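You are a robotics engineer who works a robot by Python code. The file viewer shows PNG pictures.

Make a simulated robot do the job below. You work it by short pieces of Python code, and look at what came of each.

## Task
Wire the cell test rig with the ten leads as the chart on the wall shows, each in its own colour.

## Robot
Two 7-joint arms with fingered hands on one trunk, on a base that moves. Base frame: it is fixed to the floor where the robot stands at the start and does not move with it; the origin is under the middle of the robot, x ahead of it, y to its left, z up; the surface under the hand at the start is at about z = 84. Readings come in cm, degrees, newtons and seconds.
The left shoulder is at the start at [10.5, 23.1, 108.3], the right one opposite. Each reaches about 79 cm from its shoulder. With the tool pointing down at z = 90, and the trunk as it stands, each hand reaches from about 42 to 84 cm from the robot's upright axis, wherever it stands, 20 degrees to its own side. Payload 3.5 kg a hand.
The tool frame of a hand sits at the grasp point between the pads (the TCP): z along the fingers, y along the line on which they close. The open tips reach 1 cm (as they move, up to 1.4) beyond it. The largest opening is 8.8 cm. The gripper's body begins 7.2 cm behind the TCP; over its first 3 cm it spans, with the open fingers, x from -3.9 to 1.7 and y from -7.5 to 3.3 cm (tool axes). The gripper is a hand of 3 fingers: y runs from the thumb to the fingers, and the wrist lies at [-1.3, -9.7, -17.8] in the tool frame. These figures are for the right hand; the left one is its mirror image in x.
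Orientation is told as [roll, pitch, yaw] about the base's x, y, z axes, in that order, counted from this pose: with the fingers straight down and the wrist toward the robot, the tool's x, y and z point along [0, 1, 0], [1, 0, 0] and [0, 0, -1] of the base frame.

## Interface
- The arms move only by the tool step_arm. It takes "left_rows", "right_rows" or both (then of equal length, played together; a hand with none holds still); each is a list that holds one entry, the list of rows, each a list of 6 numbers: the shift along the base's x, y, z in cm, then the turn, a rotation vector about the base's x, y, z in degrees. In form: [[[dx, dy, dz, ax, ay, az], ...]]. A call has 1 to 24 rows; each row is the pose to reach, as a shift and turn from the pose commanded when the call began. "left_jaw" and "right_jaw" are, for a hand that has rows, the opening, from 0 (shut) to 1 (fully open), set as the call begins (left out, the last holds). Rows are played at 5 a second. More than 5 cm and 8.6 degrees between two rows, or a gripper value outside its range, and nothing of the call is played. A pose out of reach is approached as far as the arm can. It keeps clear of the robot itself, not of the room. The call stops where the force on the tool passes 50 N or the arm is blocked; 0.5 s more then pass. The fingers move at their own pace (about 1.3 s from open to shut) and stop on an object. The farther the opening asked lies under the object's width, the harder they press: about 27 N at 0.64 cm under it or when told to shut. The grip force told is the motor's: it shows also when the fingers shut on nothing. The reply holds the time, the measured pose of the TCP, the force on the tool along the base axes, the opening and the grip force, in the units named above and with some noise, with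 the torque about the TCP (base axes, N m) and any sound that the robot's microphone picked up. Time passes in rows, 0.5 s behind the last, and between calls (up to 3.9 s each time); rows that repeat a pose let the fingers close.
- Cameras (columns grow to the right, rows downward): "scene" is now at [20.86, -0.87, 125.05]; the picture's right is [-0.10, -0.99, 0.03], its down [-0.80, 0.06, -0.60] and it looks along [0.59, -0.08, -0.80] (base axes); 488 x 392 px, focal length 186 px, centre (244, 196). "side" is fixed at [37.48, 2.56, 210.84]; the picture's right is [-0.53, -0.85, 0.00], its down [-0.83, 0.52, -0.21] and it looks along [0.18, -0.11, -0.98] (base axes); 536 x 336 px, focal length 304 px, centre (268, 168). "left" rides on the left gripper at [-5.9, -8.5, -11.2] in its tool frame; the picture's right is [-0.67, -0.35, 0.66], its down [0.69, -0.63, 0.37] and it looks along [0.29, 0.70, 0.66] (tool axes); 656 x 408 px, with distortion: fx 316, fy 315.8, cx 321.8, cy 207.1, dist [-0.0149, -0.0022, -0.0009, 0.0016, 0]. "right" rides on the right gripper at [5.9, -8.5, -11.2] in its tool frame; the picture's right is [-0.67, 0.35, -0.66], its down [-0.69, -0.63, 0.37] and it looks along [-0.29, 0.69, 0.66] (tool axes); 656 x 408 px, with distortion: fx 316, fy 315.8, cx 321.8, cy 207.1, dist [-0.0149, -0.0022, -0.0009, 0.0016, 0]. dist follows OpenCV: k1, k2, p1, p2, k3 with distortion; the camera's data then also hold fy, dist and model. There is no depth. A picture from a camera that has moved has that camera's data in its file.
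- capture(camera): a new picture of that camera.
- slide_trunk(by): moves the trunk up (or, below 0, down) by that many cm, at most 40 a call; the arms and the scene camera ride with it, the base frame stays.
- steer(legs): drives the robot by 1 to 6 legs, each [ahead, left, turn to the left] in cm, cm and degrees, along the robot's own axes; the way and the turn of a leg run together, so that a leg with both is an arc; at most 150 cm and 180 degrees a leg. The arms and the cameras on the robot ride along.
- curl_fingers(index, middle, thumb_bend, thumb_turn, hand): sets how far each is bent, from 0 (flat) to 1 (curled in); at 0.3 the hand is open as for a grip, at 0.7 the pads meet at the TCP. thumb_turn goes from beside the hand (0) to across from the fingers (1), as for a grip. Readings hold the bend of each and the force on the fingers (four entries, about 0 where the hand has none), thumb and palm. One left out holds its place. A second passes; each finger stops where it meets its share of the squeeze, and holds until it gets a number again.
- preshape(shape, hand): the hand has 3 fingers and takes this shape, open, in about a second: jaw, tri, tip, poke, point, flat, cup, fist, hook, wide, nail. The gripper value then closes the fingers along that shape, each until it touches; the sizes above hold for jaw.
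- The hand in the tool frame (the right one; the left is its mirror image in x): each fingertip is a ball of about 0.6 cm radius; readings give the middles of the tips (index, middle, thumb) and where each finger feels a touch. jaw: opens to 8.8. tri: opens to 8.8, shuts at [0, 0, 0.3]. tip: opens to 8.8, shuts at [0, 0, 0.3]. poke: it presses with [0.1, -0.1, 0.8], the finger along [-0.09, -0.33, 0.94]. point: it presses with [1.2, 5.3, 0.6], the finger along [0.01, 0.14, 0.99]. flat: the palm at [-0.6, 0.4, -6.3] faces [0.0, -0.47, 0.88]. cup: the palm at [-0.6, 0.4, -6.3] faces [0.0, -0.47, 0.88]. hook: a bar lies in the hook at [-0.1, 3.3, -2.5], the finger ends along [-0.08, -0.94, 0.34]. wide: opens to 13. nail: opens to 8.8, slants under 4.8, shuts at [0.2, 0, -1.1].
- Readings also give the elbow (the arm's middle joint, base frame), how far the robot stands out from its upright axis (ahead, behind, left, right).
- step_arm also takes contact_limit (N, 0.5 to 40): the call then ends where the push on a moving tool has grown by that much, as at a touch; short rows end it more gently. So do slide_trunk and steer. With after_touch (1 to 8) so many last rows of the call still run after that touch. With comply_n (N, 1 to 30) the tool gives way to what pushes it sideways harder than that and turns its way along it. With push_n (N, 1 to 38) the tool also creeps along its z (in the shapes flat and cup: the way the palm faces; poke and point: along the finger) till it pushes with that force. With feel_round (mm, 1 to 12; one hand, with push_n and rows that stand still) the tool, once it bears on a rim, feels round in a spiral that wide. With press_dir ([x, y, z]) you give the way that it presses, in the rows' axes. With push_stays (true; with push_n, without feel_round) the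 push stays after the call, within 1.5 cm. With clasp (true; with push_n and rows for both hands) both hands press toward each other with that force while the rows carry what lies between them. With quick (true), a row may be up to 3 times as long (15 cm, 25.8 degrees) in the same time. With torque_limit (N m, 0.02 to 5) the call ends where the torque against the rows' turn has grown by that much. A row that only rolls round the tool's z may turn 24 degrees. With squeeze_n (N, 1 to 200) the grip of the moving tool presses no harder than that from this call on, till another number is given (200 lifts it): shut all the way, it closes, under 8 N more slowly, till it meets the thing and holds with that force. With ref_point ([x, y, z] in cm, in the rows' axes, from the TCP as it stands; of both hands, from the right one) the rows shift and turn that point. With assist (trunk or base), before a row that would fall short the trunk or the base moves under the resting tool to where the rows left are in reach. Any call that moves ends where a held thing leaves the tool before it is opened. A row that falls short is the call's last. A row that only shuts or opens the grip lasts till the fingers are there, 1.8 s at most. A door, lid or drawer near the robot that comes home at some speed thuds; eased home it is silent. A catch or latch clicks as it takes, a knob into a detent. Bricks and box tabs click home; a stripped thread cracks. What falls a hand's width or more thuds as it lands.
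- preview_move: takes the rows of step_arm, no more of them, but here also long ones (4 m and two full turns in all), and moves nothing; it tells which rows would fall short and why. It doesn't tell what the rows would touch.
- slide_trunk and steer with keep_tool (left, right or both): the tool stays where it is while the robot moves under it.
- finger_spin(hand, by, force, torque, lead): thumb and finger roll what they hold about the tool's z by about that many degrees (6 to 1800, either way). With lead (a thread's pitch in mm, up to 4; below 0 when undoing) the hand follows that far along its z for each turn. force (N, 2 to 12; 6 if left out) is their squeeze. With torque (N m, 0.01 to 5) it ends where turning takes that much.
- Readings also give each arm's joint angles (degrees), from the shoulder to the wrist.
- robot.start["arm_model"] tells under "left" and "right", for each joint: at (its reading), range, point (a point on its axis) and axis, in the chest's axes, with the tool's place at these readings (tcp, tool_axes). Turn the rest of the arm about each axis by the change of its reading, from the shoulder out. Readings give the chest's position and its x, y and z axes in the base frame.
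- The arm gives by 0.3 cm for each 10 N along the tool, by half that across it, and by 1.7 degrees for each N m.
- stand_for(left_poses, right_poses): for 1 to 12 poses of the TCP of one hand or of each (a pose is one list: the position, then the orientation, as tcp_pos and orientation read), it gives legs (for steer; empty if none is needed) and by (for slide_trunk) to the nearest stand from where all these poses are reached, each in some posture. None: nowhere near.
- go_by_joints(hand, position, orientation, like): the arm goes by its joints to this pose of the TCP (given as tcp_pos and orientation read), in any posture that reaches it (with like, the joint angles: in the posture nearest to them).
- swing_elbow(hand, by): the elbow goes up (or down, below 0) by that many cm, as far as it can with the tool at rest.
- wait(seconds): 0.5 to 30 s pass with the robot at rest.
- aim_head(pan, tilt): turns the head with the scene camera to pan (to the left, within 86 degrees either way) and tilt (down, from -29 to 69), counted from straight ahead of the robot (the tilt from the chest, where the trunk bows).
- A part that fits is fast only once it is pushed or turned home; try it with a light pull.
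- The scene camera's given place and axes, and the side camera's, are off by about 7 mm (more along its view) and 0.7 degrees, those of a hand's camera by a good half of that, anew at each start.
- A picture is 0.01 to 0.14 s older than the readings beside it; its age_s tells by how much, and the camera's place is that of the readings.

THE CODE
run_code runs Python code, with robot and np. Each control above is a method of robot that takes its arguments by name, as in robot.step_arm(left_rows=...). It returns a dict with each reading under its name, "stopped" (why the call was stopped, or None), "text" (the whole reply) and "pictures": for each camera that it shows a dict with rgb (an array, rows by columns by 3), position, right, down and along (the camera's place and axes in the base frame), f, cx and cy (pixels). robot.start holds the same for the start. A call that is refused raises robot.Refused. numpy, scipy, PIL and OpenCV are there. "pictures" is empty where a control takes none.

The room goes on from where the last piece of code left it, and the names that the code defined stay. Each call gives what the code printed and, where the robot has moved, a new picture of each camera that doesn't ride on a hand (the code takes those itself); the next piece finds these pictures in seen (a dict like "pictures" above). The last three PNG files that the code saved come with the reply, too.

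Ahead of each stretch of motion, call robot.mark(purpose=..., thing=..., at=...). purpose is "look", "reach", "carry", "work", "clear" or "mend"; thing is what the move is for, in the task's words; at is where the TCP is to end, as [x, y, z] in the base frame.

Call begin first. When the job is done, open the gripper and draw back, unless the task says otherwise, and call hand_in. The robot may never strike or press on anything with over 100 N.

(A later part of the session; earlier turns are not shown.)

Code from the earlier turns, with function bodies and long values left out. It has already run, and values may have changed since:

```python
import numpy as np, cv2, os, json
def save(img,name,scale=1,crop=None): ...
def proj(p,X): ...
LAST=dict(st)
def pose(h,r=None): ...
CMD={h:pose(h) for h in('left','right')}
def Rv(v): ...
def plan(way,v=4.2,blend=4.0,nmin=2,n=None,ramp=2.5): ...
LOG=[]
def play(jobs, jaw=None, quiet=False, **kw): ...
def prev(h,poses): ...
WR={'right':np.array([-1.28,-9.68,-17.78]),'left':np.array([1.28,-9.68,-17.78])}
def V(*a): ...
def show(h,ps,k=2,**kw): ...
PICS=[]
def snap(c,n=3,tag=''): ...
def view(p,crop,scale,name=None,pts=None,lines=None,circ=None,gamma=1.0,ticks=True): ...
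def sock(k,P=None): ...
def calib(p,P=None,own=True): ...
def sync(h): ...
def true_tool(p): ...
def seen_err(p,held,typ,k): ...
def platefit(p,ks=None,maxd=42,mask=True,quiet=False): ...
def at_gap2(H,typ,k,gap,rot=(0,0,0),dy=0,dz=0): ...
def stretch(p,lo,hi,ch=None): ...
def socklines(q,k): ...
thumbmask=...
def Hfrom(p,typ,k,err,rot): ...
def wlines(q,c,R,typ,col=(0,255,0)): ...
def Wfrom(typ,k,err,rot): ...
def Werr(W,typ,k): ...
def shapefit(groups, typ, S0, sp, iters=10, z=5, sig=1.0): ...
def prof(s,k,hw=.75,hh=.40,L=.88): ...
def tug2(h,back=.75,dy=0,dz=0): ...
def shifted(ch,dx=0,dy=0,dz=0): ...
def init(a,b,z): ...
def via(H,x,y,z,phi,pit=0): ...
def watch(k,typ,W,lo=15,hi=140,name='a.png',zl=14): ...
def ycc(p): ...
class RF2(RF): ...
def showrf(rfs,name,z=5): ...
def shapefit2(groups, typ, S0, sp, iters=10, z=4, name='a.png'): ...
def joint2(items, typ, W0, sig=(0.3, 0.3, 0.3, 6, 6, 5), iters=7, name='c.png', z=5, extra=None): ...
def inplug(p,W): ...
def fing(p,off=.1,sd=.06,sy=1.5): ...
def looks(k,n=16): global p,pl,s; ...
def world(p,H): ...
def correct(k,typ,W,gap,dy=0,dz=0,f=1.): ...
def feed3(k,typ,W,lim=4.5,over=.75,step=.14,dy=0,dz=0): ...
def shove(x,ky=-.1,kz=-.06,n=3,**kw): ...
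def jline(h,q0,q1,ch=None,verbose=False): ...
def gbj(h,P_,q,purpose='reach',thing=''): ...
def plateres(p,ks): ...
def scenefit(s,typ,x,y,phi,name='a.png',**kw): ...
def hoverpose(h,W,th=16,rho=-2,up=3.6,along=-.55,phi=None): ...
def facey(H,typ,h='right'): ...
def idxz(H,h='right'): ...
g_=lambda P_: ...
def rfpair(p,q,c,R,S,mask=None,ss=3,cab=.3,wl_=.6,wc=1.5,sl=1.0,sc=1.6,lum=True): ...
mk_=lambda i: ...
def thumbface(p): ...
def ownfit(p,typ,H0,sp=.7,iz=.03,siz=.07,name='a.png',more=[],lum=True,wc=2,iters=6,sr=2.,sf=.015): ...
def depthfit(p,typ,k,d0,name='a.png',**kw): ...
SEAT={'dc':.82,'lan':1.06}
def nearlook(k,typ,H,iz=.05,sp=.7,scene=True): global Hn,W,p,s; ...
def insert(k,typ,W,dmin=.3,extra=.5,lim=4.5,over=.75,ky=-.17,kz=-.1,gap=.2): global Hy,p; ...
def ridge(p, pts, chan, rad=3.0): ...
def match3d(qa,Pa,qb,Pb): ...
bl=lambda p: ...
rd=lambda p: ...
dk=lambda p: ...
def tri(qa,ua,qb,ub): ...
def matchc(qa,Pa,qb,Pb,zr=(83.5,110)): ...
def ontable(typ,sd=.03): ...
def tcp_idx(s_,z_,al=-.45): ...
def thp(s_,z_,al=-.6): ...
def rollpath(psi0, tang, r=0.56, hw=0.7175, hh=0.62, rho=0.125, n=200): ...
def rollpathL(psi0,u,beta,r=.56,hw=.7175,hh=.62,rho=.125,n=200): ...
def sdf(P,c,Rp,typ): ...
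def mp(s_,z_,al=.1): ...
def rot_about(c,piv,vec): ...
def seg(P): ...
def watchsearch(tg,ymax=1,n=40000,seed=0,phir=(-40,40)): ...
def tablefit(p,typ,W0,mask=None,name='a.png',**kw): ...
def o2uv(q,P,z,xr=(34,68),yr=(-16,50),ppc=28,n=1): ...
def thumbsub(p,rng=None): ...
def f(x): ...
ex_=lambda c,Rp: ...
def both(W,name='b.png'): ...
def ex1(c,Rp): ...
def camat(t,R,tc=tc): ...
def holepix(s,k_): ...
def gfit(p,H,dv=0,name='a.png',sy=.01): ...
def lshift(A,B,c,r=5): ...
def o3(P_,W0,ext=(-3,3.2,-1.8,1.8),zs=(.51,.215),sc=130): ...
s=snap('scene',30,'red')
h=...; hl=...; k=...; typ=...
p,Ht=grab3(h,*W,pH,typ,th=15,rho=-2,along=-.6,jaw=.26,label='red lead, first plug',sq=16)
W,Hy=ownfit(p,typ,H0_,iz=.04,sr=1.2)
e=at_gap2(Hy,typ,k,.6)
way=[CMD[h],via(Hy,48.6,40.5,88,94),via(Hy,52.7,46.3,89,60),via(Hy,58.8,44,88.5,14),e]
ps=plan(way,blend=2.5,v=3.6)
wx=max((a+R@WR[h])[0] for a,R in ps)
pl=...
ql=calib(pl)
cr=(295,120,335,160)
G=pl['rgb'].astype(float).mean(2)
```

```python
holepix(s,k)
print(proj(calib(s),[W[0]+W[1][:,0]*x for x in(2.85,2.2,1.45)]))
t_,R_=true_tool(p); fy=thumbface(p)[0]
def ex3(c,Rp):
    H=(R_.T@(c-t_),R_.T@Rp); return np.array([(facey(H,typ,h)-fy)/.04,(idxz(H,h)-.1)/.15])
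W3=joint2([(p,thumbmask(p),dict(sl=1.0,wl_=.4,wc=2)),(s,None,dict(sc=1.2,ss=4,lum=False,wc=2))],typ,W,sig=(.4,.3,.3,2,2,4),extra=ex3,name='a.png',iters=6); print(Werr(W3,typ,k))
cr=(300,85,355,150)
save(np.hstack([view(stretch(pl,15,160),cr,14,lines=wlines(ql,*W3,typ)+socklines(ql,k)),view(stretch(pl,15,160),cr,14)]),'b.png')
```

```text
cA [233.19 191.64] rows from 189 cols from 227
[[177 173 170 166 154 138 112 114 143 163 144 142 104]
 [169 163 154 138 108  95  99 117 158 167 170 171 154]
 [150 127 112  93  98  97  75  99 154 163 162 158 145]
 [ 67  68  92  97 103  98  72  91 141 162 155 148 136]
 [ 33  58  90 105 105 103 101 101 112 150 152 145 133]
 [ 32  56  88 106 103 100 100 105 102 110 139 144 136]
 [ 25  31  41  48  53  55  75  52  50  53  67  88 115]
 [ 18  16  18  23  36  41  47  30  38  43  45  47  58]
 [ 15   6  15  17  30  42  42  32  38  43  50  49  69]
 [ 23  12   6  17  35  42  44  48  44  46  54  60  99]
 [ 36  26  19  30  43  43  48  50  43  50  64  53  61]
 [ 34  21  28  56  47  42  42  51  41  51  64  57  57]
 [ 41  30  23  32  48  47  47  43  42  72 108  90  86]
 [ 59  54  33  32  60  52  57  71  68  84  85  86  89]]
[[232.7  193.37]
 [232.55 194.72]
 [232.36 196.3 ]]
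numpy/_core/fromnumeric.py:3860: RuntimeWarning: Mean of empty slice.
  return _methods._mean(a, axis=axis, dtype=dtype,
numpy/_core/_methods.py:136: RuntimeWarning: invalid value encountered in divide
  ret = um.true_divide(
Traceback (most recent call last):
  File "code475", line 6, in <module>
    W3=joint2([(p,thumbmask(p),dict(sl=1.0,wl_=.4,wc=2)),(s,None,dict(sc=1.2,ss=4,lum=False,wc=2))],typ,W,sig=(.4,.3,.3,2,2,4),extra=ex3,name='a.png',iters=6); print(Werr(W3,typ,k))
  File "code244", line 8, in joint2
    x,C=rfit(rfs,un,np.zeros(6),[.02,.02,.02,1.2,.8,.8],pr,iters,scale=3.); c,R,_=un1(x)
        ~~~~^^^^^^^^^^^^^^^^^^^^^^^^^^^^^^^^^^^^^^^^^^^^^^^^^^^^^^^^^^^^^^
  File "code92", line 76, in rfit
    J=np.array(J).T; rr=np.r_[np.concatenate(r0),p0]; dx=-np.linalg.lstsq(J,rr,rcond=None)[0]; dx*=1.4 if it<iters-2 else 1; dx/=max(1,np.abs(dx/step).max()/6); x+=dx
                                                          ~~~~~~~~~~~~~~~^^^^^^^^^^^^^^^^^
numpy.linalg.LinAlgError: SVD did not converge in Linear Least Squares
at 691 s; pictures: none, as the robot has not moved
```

```python
def redline(s,W,rows,half=4):
    A=s['rgb'].astype(float); red=A[...,0]-(A[...,1]+A[...,2])/2; q=calib(s)
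    xs=np.linspace(-4,3,141); U=proj(q,W[0]+np.outer(xs,W[1][:,0]))
    for i in rows:
        j=np.argmin(abs(U[:,1]-i)); c=int(round(U[j,0])); v=red[i,c-half-2:c+half+3]; b=np.linspace(v[:2].mean(),v[-2:].mean(),len(v)); w=np.clip(v-b,0,None)
        cen=(w*np.arange(c-half-2,c+half+3)).sum()/w.sum(); print(i,'x %.1f'%xs[j],'model %.2f seen %.2f'%(U[j,0],cen),'dy %.2f'%(-(cen-U[j,0])*np.linalg.norm(W[0]-q['position'])/q['f']),w.round().astype(int))
redline(s,W,range(195,209))
for kw in (dict(lum=False),dict(wc=.8)):
    try:
        Wx,_=ownfit(p,typ,inplug(p,W),iz=.1,siz=.15,sr=2,sp=2,name=None,**kw); print(Werr(Wx,typ,k))
    except Exception as ex: print(ex)
```

```text
195 x 2.1 model 232.51 seen 232.65 dy -0.04 [ 1  1  3  9 16 21 22 16 11  6  2  0  0]
196 x 1.6 model 232.40 seen 232.35 dy 0.02 [ 0  0  1  5 14 27 35 33 23 11  4  1  0]
197 x 1.1 model 232.28 seen 232.24 dy 0.01 [ 0  1  2  7 19 35 44 41 28 12  4  1  0]
198 x 0.7 model 232.17 seen 232.07 dy 0.03 [ 0  1  4 10 23 40 49 42 26 12  5  1  0]
199 x 0.2 model 232.05 seen 231.85 dy 0.06 [ 0  2  5 11 25 43 50 41 23  9  3  0  0]
200 x -0.2 model 231.94 seen 231.74 dy 0.06 [ 0  2  7 14 29 47 54 43 24  9  2  0  0]
201 x -0.7 model 231.82 seen 231.77 dy 0.02 [ 0  2  8 16 35 55 62 50 28 11  2  0  0]
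202 x -1.1 model 231.71 seen 231.77 dy -0.02 [ 0  2  5 16 38 61 68 54 29 10  2  0  0]
203 x -1.6 model 231.59 seen 231.80 dy -0.06 [ 0  0  4 12 34 61 68 49 24  7  2  0  0]
204 x -2.0 model 231.48 seen 231.82 dy -0.10 [ 0  0  0  1  7 25 50 58 40 16  4  0  0]
205 x -2.5 model 231.36 seen 231.85 dy -0.15 [ 0  0  0  0  2 16 37 45 29 10  2  0  0]
206 x -2.8 model 231.25 seen 231.98 dy -0.23 [ 0  0  0  0  0  8 26 34 22  6  2  0  0]
207 x -3.3 model 231.13 seen 232.17 dy -0.32 [ 0  0  0  0  0  6 20 31 22  8  2  0  0]
208 x -3.7 model 231.02 seen 232.37 dy -0.42 [ 0  0  0  0  0  4 19 33 28 12  3  0  0]
tips in plug [[-1.25, 1.02, 0.23], [0.07, 1.0, 0.58], [-0.73, -0.81, 0.42]]
change [ 0.01 -0.02  0.02 -1.44 -0.9  -1.06] +- [0.01 0.02 0.02 1.02 0.57 0.48] tip sd [0.03 0.04] rms [3.9]
tips in plug [[-1.28, 1.01, 0.26], [0.06, 1.01, 0.59], [-0.72, -0.81, 0.39]]
thumb dx -0.02 score 0.92 face -0.695 want -0.71 idx z 0.205 rpy [-2.15 -1.22  0.95]
(array([-0.51,  0.04, -0.22]), array([-2.14, -1.24,  0.93]))
tips in plug [[-1.25, 1.02, 0.23], [0.07, 1.0, 0.58], [-0.73, -0.81, 0.42]]
change [-0.02 -0.    0.02 -0.38 -0.39  0.5 ] +- [0.01 0.01 0.02 1.1  0.53 0.49] tip sd [0.03 0.04] rms [1.6, 2.5]
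tips in plug [[-1.22, 1.03, 0.23], [0.11, 1.0, 0.57], [-0.71, -0.8, 0.4]]
thumb dx -0.02 score 0.92 face -0.705 want -0.71 idx z 0.174 rpy [-1.11 -0.67  2.49]
(array([-0.54,  0.14, -0.25]), array([-1.09, -0.7 ,  2.48]))
at 691 s; pictures: none, as the robot has not moved
```

```python
W=(W[0]+V(-.02,0,.02),Rv([-1,-.8,.6])); print(Werr(W,typ,k))
Hy=correct(k,typ,W,.18,f=.8); looks(k,20); W=world(p,Hy); print(Werr(W,typ,k),LAST['right_wrist_force'])
def pinview(W,lo=60,hi=150):
    ql=calib(pl); u=proj(ql,sock(k))[0].round().astype(int); cr=(u[0]-14,u[1]-18,u[0]+18,u[1]+12); qs=calib(s); u=proj(qs,sock(k))[0].round().astype(int); cs=(u[0]-8,u[1]-5,u[0]+8,u[1]+10)
    save(np.vstack([np.hstack([view(stretch(pl,lo,hi),cr,24,lines=wlines(ql,*W,typ)+socklines(ql,k)),view(stretch(pl,lo,hi),cr,24)]),np.hstack([view(stretch(s,20,hi-10),cs,48,lines=wlines(qs,*W,typ)+socklines(qs,k)),view(stretch(s,20,hi-10),cs,48)])]),'a.png')
pinview(W); holepix(s,k)
```

```text
(array([-0.54,  0.05, -0.24]), array([-1. , -0.8,  0.6]))
tips in plug [[-1.25, 0.99, 0.23], [0.07, 1.0, 0.57], [-0.69, -0.83, 0.4]]
(array([-0.3 , -0.14,  0.08]), array([-0.45, -0.22,  0.11])) [0.5, -0.3, -0.5]
cA [233.12 191.59] rows from 189 cols from 227
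[[162 155 139 114  96 106 108 106 116 156 163 164 159]
 [ 93  91 115 111 107 106 110 108 113 154 158 152 146]
 [ 41  70  99 108 106  97  76  90 104 135 153 148 141]
 [ 37  70  99 110 107 102  80  91  99 110 137 143 137]
 [ 26  61  99 113 107 106  99 101  99  86  73  92 128]
 [ 18  48  99 109 103  79  69  76  84  56  42  45  60]
 [ 23  19  40  46  52  50  49  50  50  45  47  43  40]
 [ 32  20  10  17  30  47  48  49  46  46  47  45  59]
 [ 31  26  17  14  31  47  48  51  45  50  52  51  71]
 [ 32  27  31  31  44  46  47  45  42  48  52  51  52]
 [ 45  35  33  31  44  48  46  40  40  50  73  65  34]
 [ 67  60  38  38  61  64  61  46  47  64  92  69  46]
 [124 105  75  65  68  52  56  67  83  91  96  92  86]
 [146 139 144 139 107  55  59  92 106 105 100  93  90]]
at 706 s; pictures: scene, side, a.png
```

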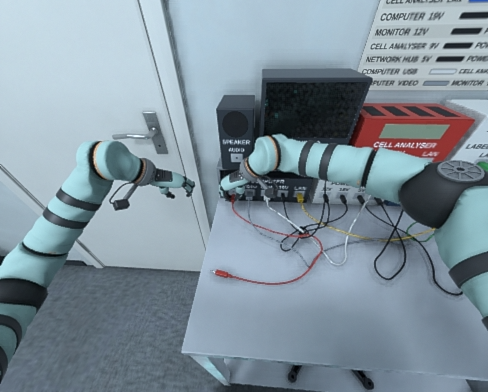

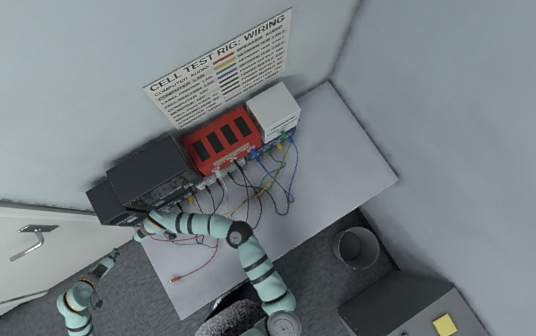

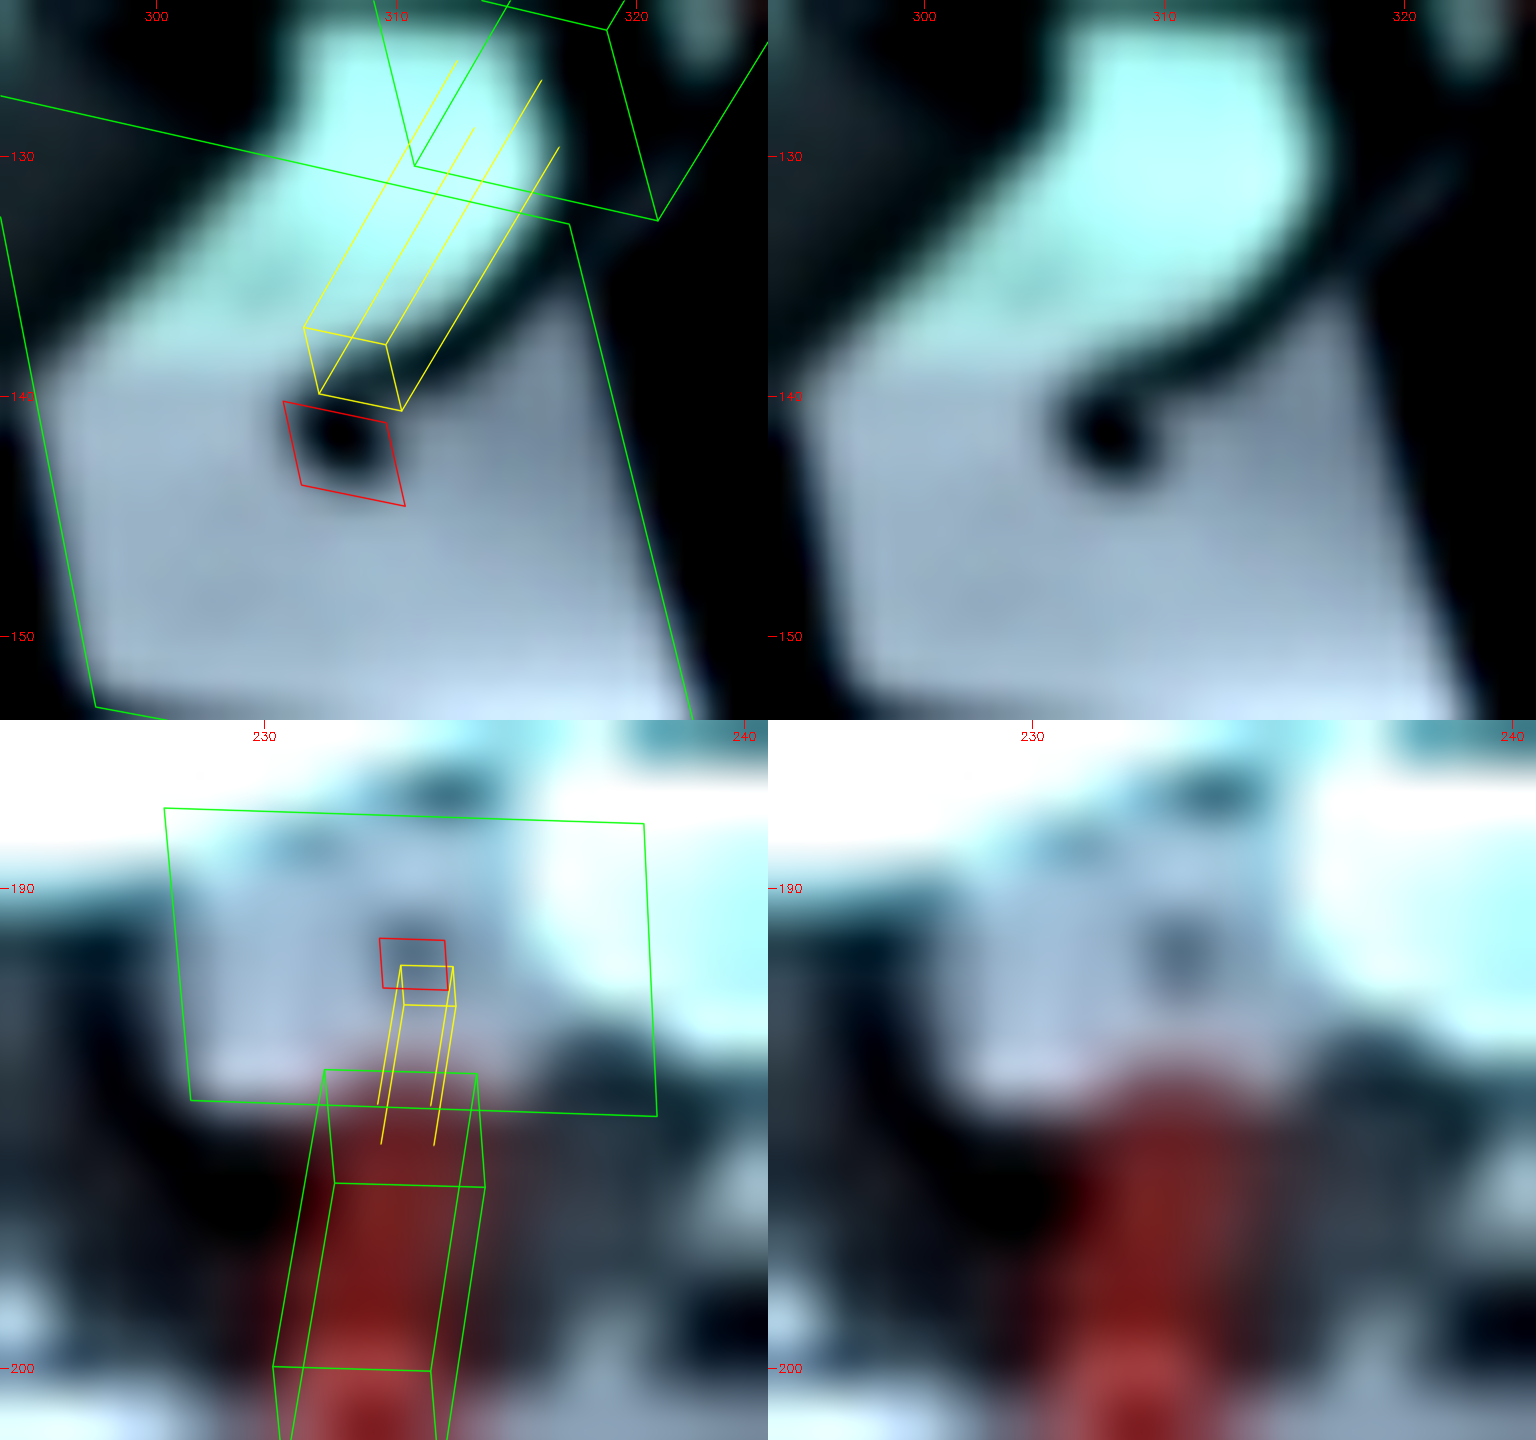

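```python
redline(s,W,range(193,206))
print(CMD[h][0],pose(h)[0],true_tool(p)[0],LAST['right_joints'] if 'right_joints' in LAST else [k_ for k_ in LAST if 'joint' in k_])
Wx,_=ownfit(p,typ,inplug(p,W),iz=.15,siz=.15,sr=2,sp=1.5,name='a.png'); print(Werr(Wx,typ,k))
A=s['rgb'].astype(int); print(A[192:198,229:238,0]); print(A[192:198,229:238,1])
```

```text
193 x 2.4 model 233.28 seen 233.65 dy -0.12 [ 2  0  0  0  2  7 11 11  7  5  3  0  0]
194 x 1.9 model 233.11 seen 233.35 dy -0.08 [ 1  0  0  0  8 18 24 19 10  5  3  1  0]
195 x 1.4 model 232.94 seen 233.01 dy -0.02 [ 1  0  0  5 17 32 37 29 15  6  2  1  0]
196 x 1.0 model 232.78 seen 232.79 dy -0.00 [ 0  0  3 11 26 41 44 33 16  7  3  1  0]
197 x 0.5 model 232.62 seen 232.49 dy 0.04 [ 0  2  5 16 32 46 45 30 15  4  2  1  0]
198 x 0.0 model 232.47 seen 232.07 dy 0.12 [ 0  2  4  9 22 40 50 46 28 12  3  0  0]
199 x -0.4 model 232.29 seen 232.03 dy 0.08 [ 0  2  4 11 26 45 57 50 31 13  4  0  0]
200 x -0.9 model 232.12 seen 232.09 dy 0.01 [ 0  1  4 11 29 51 62 55 35 15  3  0  0]
201 x -1.3 model 231.98 seen 232.15 dy -0.05 [ 0  0  1  9 27 51 63 55 34 13  3  0  0]
202 x -1.8 model 231.81 seen 232.16 dy -0.11 [ 0  0  0  5 22 44 56 46 26  9  2  0  0]
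203 x -2.2 model 231.64 seen 232.07 dy -0.13 [ 0  0  0  2 15 35 46 34 15  4  1  0  0]
204 x -2.6 model 231.49 seen 232.01 dy -0.16 [ 0  0  0  0  1 11 31 38 27 10  2  0  0]
205 x -3.0 model 231.32 seen 231.97 dy -0.20 [ 0  0  0  0  1 11 29 37 25  9  2  0  0]
[62.44 42.27 88.84] [62.34 42.11 88.65] [62.33 42.18 88.69] ['left_joint angles', 'right_joint angles', "right joints allow a turn about the tool's z of"]
tips in plug [[-1.31, 0.77, 0.26], [0.28, 0.89, 0.59], [-0.75, -0.93, 0.32]]
change [-0.    0.01 -0.   -0.83 -1.17 -0.6 ] +- [0.01 0.01 0.01 0.95 0.44 0.44] tip sd [0.03 0.03] rms [3.8, 2.8]
tips in plug [[-1.31, 0.74, 0.3], [0.29, 0.87, 0.6], [-0.73, -0.95, 0.32]]
thumb dx 0.03 score 0.92 face -0.658 want -0.665 idx z 0.217 rpy [-1.28 -1.4  -0.47]
(array([-0.31, -0.16,  0.13]), array([-1.29, -1.4 , -0.49]))
[[ 87  98  95  91  70  80  86  94 118]
 [ 88 102  98  99  94  95  90  74  60]
 [ 91 102 100  83  76  80  81  49  33]
 [ 35  45  58  66  68  63  53  42  40]
 [  9  20  43  69  72  65  51  44  42]
 [ 17  20  48  72  73  65  48  46  46]]
[[ 99 110 107 102  80  92 101 113 143]
 [ 99 113 106 104  97  99  99  87  76]
 [ 98 108  99  73  62  71  82  56  43]
 [ 39  44  46  40  38  42  46  44  47]
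 [  9  13  22  35  36  40  42  45  47]
 [ 15   9  22  34  36  42  41  49  52]]
at 706 s; pictures: a.png
```

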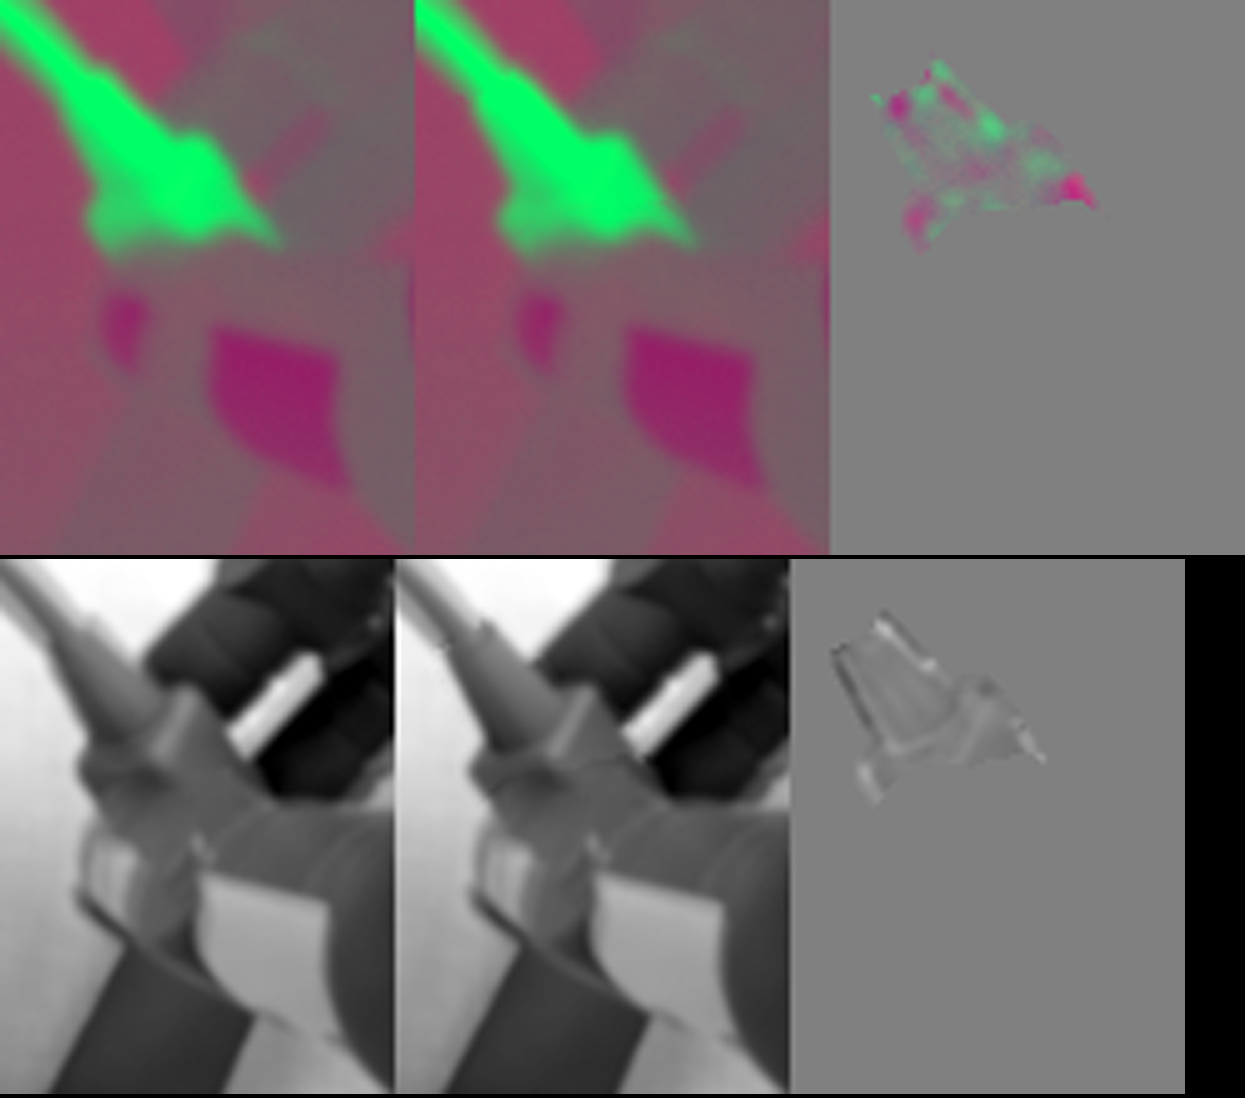

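```python
W=(W[0]+V(0,-.025,.015),W[1])
Hy=correct(k,typ,W,.17,f=0); p=snap(h,16,'near '+k); platefit(p,quiet=True); W=world(p,Hy); e0,w0=Werr(W,typ,k); print('before feed',e0,w0,np.round(thumbface(p),2))
if abs(e0[1:]).max()<.13 and e0[0]<-.05:
    r=feed3(k,typ,W,lim=4.5,over=.9); p=snap(h,12,'fed '+k); platefit(p,quiet=True); e1=seen_err(p,Hy,typ,k); print('seen',e1,np.round(thumbface(p),2))
looks(k,12); W=world(p,Hy); watch(k,typ,W,lo=15,hi=200,name='c.png')
```

```text
tips in plug [[-1.31, 0.79, 0.25], [0.28, 0.91, 0.57], [-0.75, -0.9, 0.3]]
before feed [ 0.    0.11 -0.11] [-0.43 -0.32  0.22] [-0.66 -0.07  0.91]
(array([ 0.  ,  0.11, -0.11]), array([-0.43, -0.32,  0.22]))
at 711 s; pictures: scene, side, c.png
```

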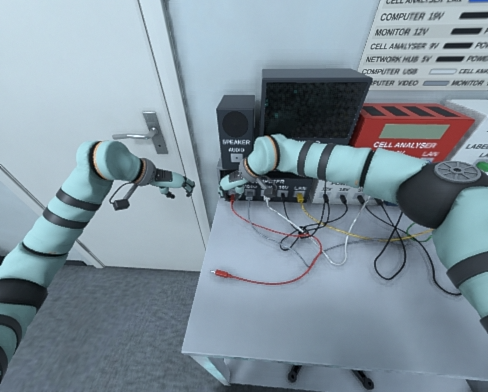

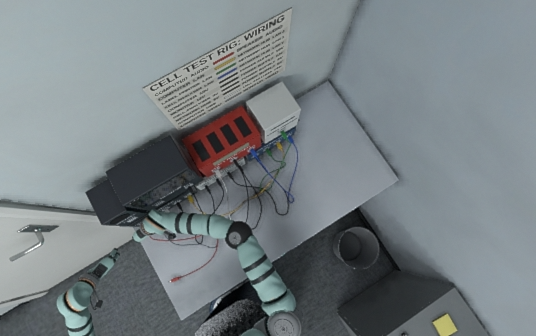

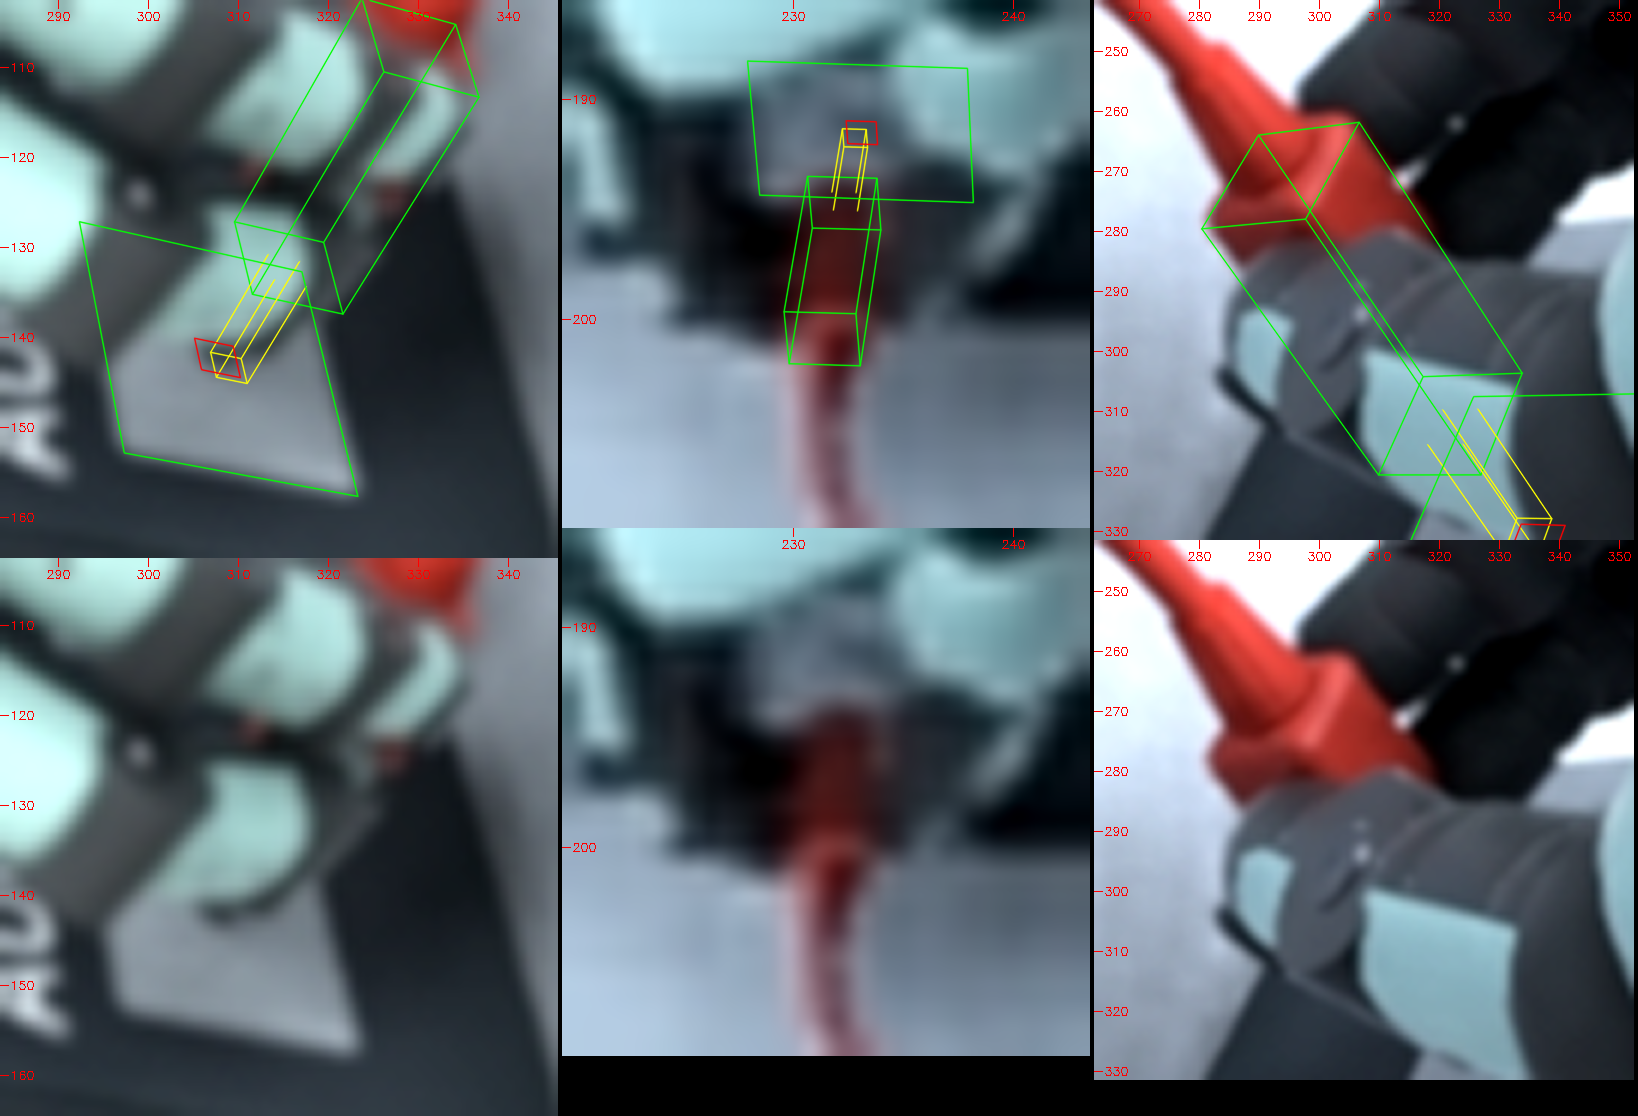

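```python
for L_ in LOG[-4:]: print(L_.get('clock'),np.round(L_['right_tcp_pos'],2),L_['right_wrist_force'],L_['right_joint angles'],L_['right_elbow'] if 'right_elbow' in L_ else '',L_['right_fingertips'])
print(LAST['text'])
print(CMD[h][0],true_tool(p)[0])
Wx,Hx=ownfit(p,typ,inplug(p,W),iz=.15,siz=.15,sr=2,sp=1.5,name='a.png'); print(Werr(Wx,typ,k)); redline(s,Wx,range(193,206)); pinview(Wx)
```

```text
683.2 [48.72 38.72 85.16] [0.1, 2.4, 5.4] [109.8, 18.1, -96.9, 52.6, -76.1, 118.8, -5.5] [40.37, 16.48, 109.18] [[0.51, 0.87, 0.27], [-0.87, 0.71, 0.31], [0.18, -0.95, 0.16]]
687.1 [62.04 42.21 88.26] [0.3, 0.0, 0.3] [108.0, 30.5, -89.0, 65.7, -72.1, 48.8, 114.3] [40.98, 9.89, 110.89] [[0.51, 0.87, 0.27], [-0.86, 0.81, 0.28], [0.02, -0.97, 0.15]]
691.9 [62.34 42.11 88.65] [0.5, -0.3, -0.5] [107.7, 30.4, -88.3, 64.5, -71.3, 49.5, 113.3] [40.71, 10.12, 110.12] [[0.57, 0.66, 0.21], [-1.06, 0.68, 0.31], [0.11, -1.07, 0.21]]
707.0 [62.67 42.3  88.42] [0.3, -1.0, -0.5] [107.6, 29.9, -88.2, 63.6, -71.2, 49.7, 112.8] [40.63, 10.44, 110.42] [[0.41, 0.67, 0.37], [-0.91, 0.72, 0.3], [0.05, -1.11, 0.2]]
clock: 707.0
left_tcp_pos: [60.21, 57.0, 91.47]
left_orientation: [23.4, -2.3, -72.0]
left_wrist_force: [1.3, -0.2, 0.4]
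left_moment: [0.0, 0.01, -0.02]
left_gripper_width: 2.9
left_gripper_force: 0.1
left_shape: jaw
left_bend: [0.57, 0.57, 0.58, 1.0]
left_finger forces: [0.0, 0.1, 0.0, 0.0, 0.0, 0.0]
left_fingertips: [[-0.53, 2.06, 0.24], [0.9, 2.14, 0.31], [0.0, -2.12, 0.37]]
left_joint angles: [53.7, 49.3, -9.8, 101.9, -139.5, 96.1, 108.9]
left_elbow: [29.91, 76.74, 92.82]
right_tcp_pos: [62.67, 42.3, 88.42]
right_orientation: [-15.2, -1.6, 94.1]
right_wrist_force: [0.3, -1.0, -0.5]
right_moment: [0.01, 0.01, 0.02]
right_gripper_width: 0.63
right_gripper_force: 15.7
right_shape: jaw
right_bend: [0.7, 0.7, 0.65, 1.0]
right_finger forces: [8.5, 6.9, 0.1, 0.0, 15.5, 0.1]
right_fingertips: [[0.41, 0.67, 0.37], [-0.91, 0.72, 0.3], [0.05, -1.11, 0.2]]
right_touch: [[0.49, 0.37, 0.35], [-0.9, 0.25, 0.3], [-0.07, -0.66, 0.21]]
right_joint angles: [107.6, 29.9, -88.2, 63.6, -71.2, 49.7, 112.8]
right_elbow: [40.63, 10.44, 110.42]
right joints allow a turn about the tool's z of: [10.0, -30.0]
trunk travel left (down, up): [-14.9, 30.6]
robot x, y, heading: [-0.05, 34.06, -0.2]
stands out: [65.9, 26.4, 50.3, 31.4]
chest position: [4.71, 34.6, 106.56]
chest axes: [[0.9686, 0.0018, -0.2485], [-0.0021, 1.0, -0.001], [0.2485, 0.0015, 0.9686]]
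head pan, tilt: [3.9, 26.9]
[62.57 42.43 88.75] [62.64 42.45 88.48]
tips in plug [[-1.12, 0.82, 0.13], [0.13, 0.94, 0.54], [-0.69, -0.94, 0.33]]
change [-0.05  0.11 -0.02 -1.48 -0.9   2.59] +- [0.01 0.01 0.01 0.86 0.45 0.39] tip sd [0.03 0.03] rms [4.5, 3.0]
tips in plug [[-1.04, 0.76, 0.19], [0.22, 0.81, 0.58], [-0.69, -1.03, 0.33]]
thumb dx -0.01 score 0.92 face -0.617 want -0.635 idx z 0.219 rpy [-1.94 -1.16  2.83]
(array([-0.05,  0.35, -0.09]), array([-1.91, -1.21,  2.81]))
193 x 2.2 model 231.95 seen 233.27 dy -0.41 [ 1  0  0  0  0  4  8 10  8  5  4  1  0]
194 x 1.8 model 231.86 seen 232.74 dy -0.28 [ 0  0  0  0  3 14 21 20 12  7  4  2  0]
195 x 1.4 model 231.77 seen 232.41 dy -0.20 [ 1  0  0  1 12 28 35 31 19  9  4  1  0]
196 x 0.9 model 231.66 seen 232.14 dy -0.15 [ 0  1  1  7 20 36 43 37 22 10  4  1  0]
197 x 0.4 model 231.57 seen 231.89 dy -0.10 [ 0  1  3 11 27 42 46 36 21  9  4  1  0]
198 x -0.0 model 231.48 seen 231.42 dy 0.02 [ 0  3  6  9 18 34 50 51 39 21  8  1  0]
199 x -0.5 model 231.38 seen 231.42 dy -0.01 [ 0  2  6 10 21 40 59 61 46 24  8  1  0]
200 x -0.9 model 231.28 seen 231.45 dy -0.05 [ 0  2  4  9 22 47 67 70 50 25  8  1  0]
201 x -1.4 model 231.19 seen 231.46 dy -0.08 [ 0  0  2  6 19 46 70 68 44 20  5  1  0]
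202 x -1.8 model 231.10 seen 231.45 dy -0.11 [ 0  0  0  3 14 40 63 59 34 13  3  0  0]
203 x -2.2 model 231.00 seen 231.39 dy -0.12 [ 0  0  0  1 10 33 54 48 24  7  1  1  0]
204 x -2.6 model 230.91 seen 231.39 dy -0.15 [ 0  0  0  0  6 28 47 40 18  5  1  1  0]
205 x -3.1 model 230.81 seen 231.33 dy -0.16 [ 0  0  0  0  5 25 43 36 15  3  0  1  0]
at 711 s; pictures: a.png
```

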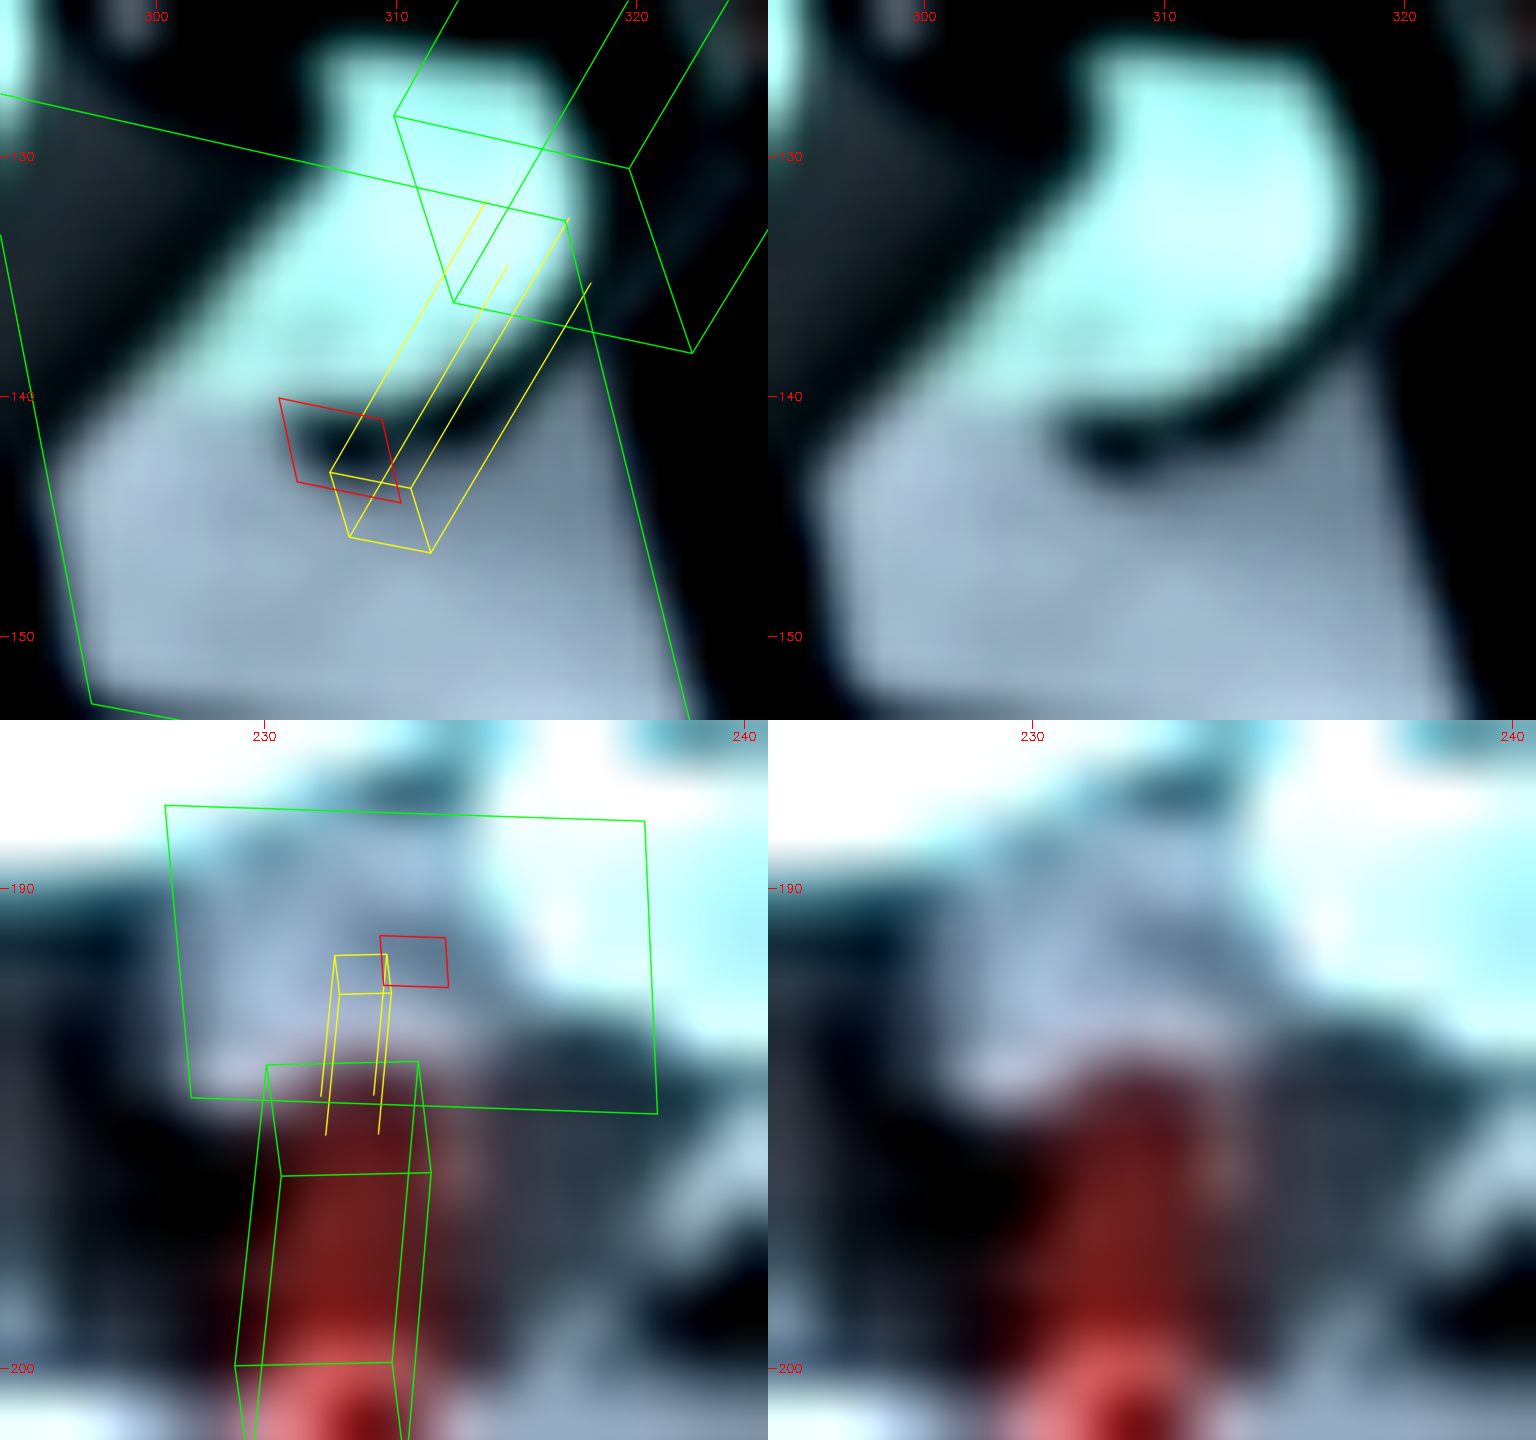

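```python
p_old=p; looks(k,20)
for P_ in PICS[-13:]:
    if P_['cam']=='right': print(P_['id'],P_['tag'],P_['position'].round(2),P_['spread'].round(3),true_tool(P_)[0].round(2),np.round(thumbface(P_),3))
Rr=[P_ for P_ in PICS[-16:] if P_['cam']=='right' and P_['state']['right_tcp_pos'][0]>60]
Rr=[Rr[0],Rr[1],Rr[-2],Rr[-1]]; print([P_['id'] for P_ in Rr])
ims=[view(stretch(P_,10,220),(265,235,345,305),11) for P_ in Rr]; save(np.vstack([np.hstack(ims[:2]),np.hstack(ims[2:])]),'a.png')
```

```text
434 near cA [54.12 33.05 97.4 ] [0.   0.   0.01] [62.09 42.34 88.33] [-0.71 -0.01  0.92]
437 near cA [54.58 32.79 97.6 ] [0. 0. 0.] [62.33 42.18 88.69] [-0.67  0.03  0.92]
440 near cA [54.71 32.96 97.46] [0.   0.   0.01] [62.64 42.45 88.48] [-0.66 -0.07  0.91]
441 near cA [54.71 32.96 97.46] [0. 0. 0.] [62.64 42.45 88.48] [-0.64 -0.01  0.92]
444 near cA [54.71 32.96 97.46] [0. 0. 0.] [62.64 42.45 88.48] [-0.63 -0.01  0.92]
[434, 437, 441, 444]
at 711 s; pictures: a.png
```

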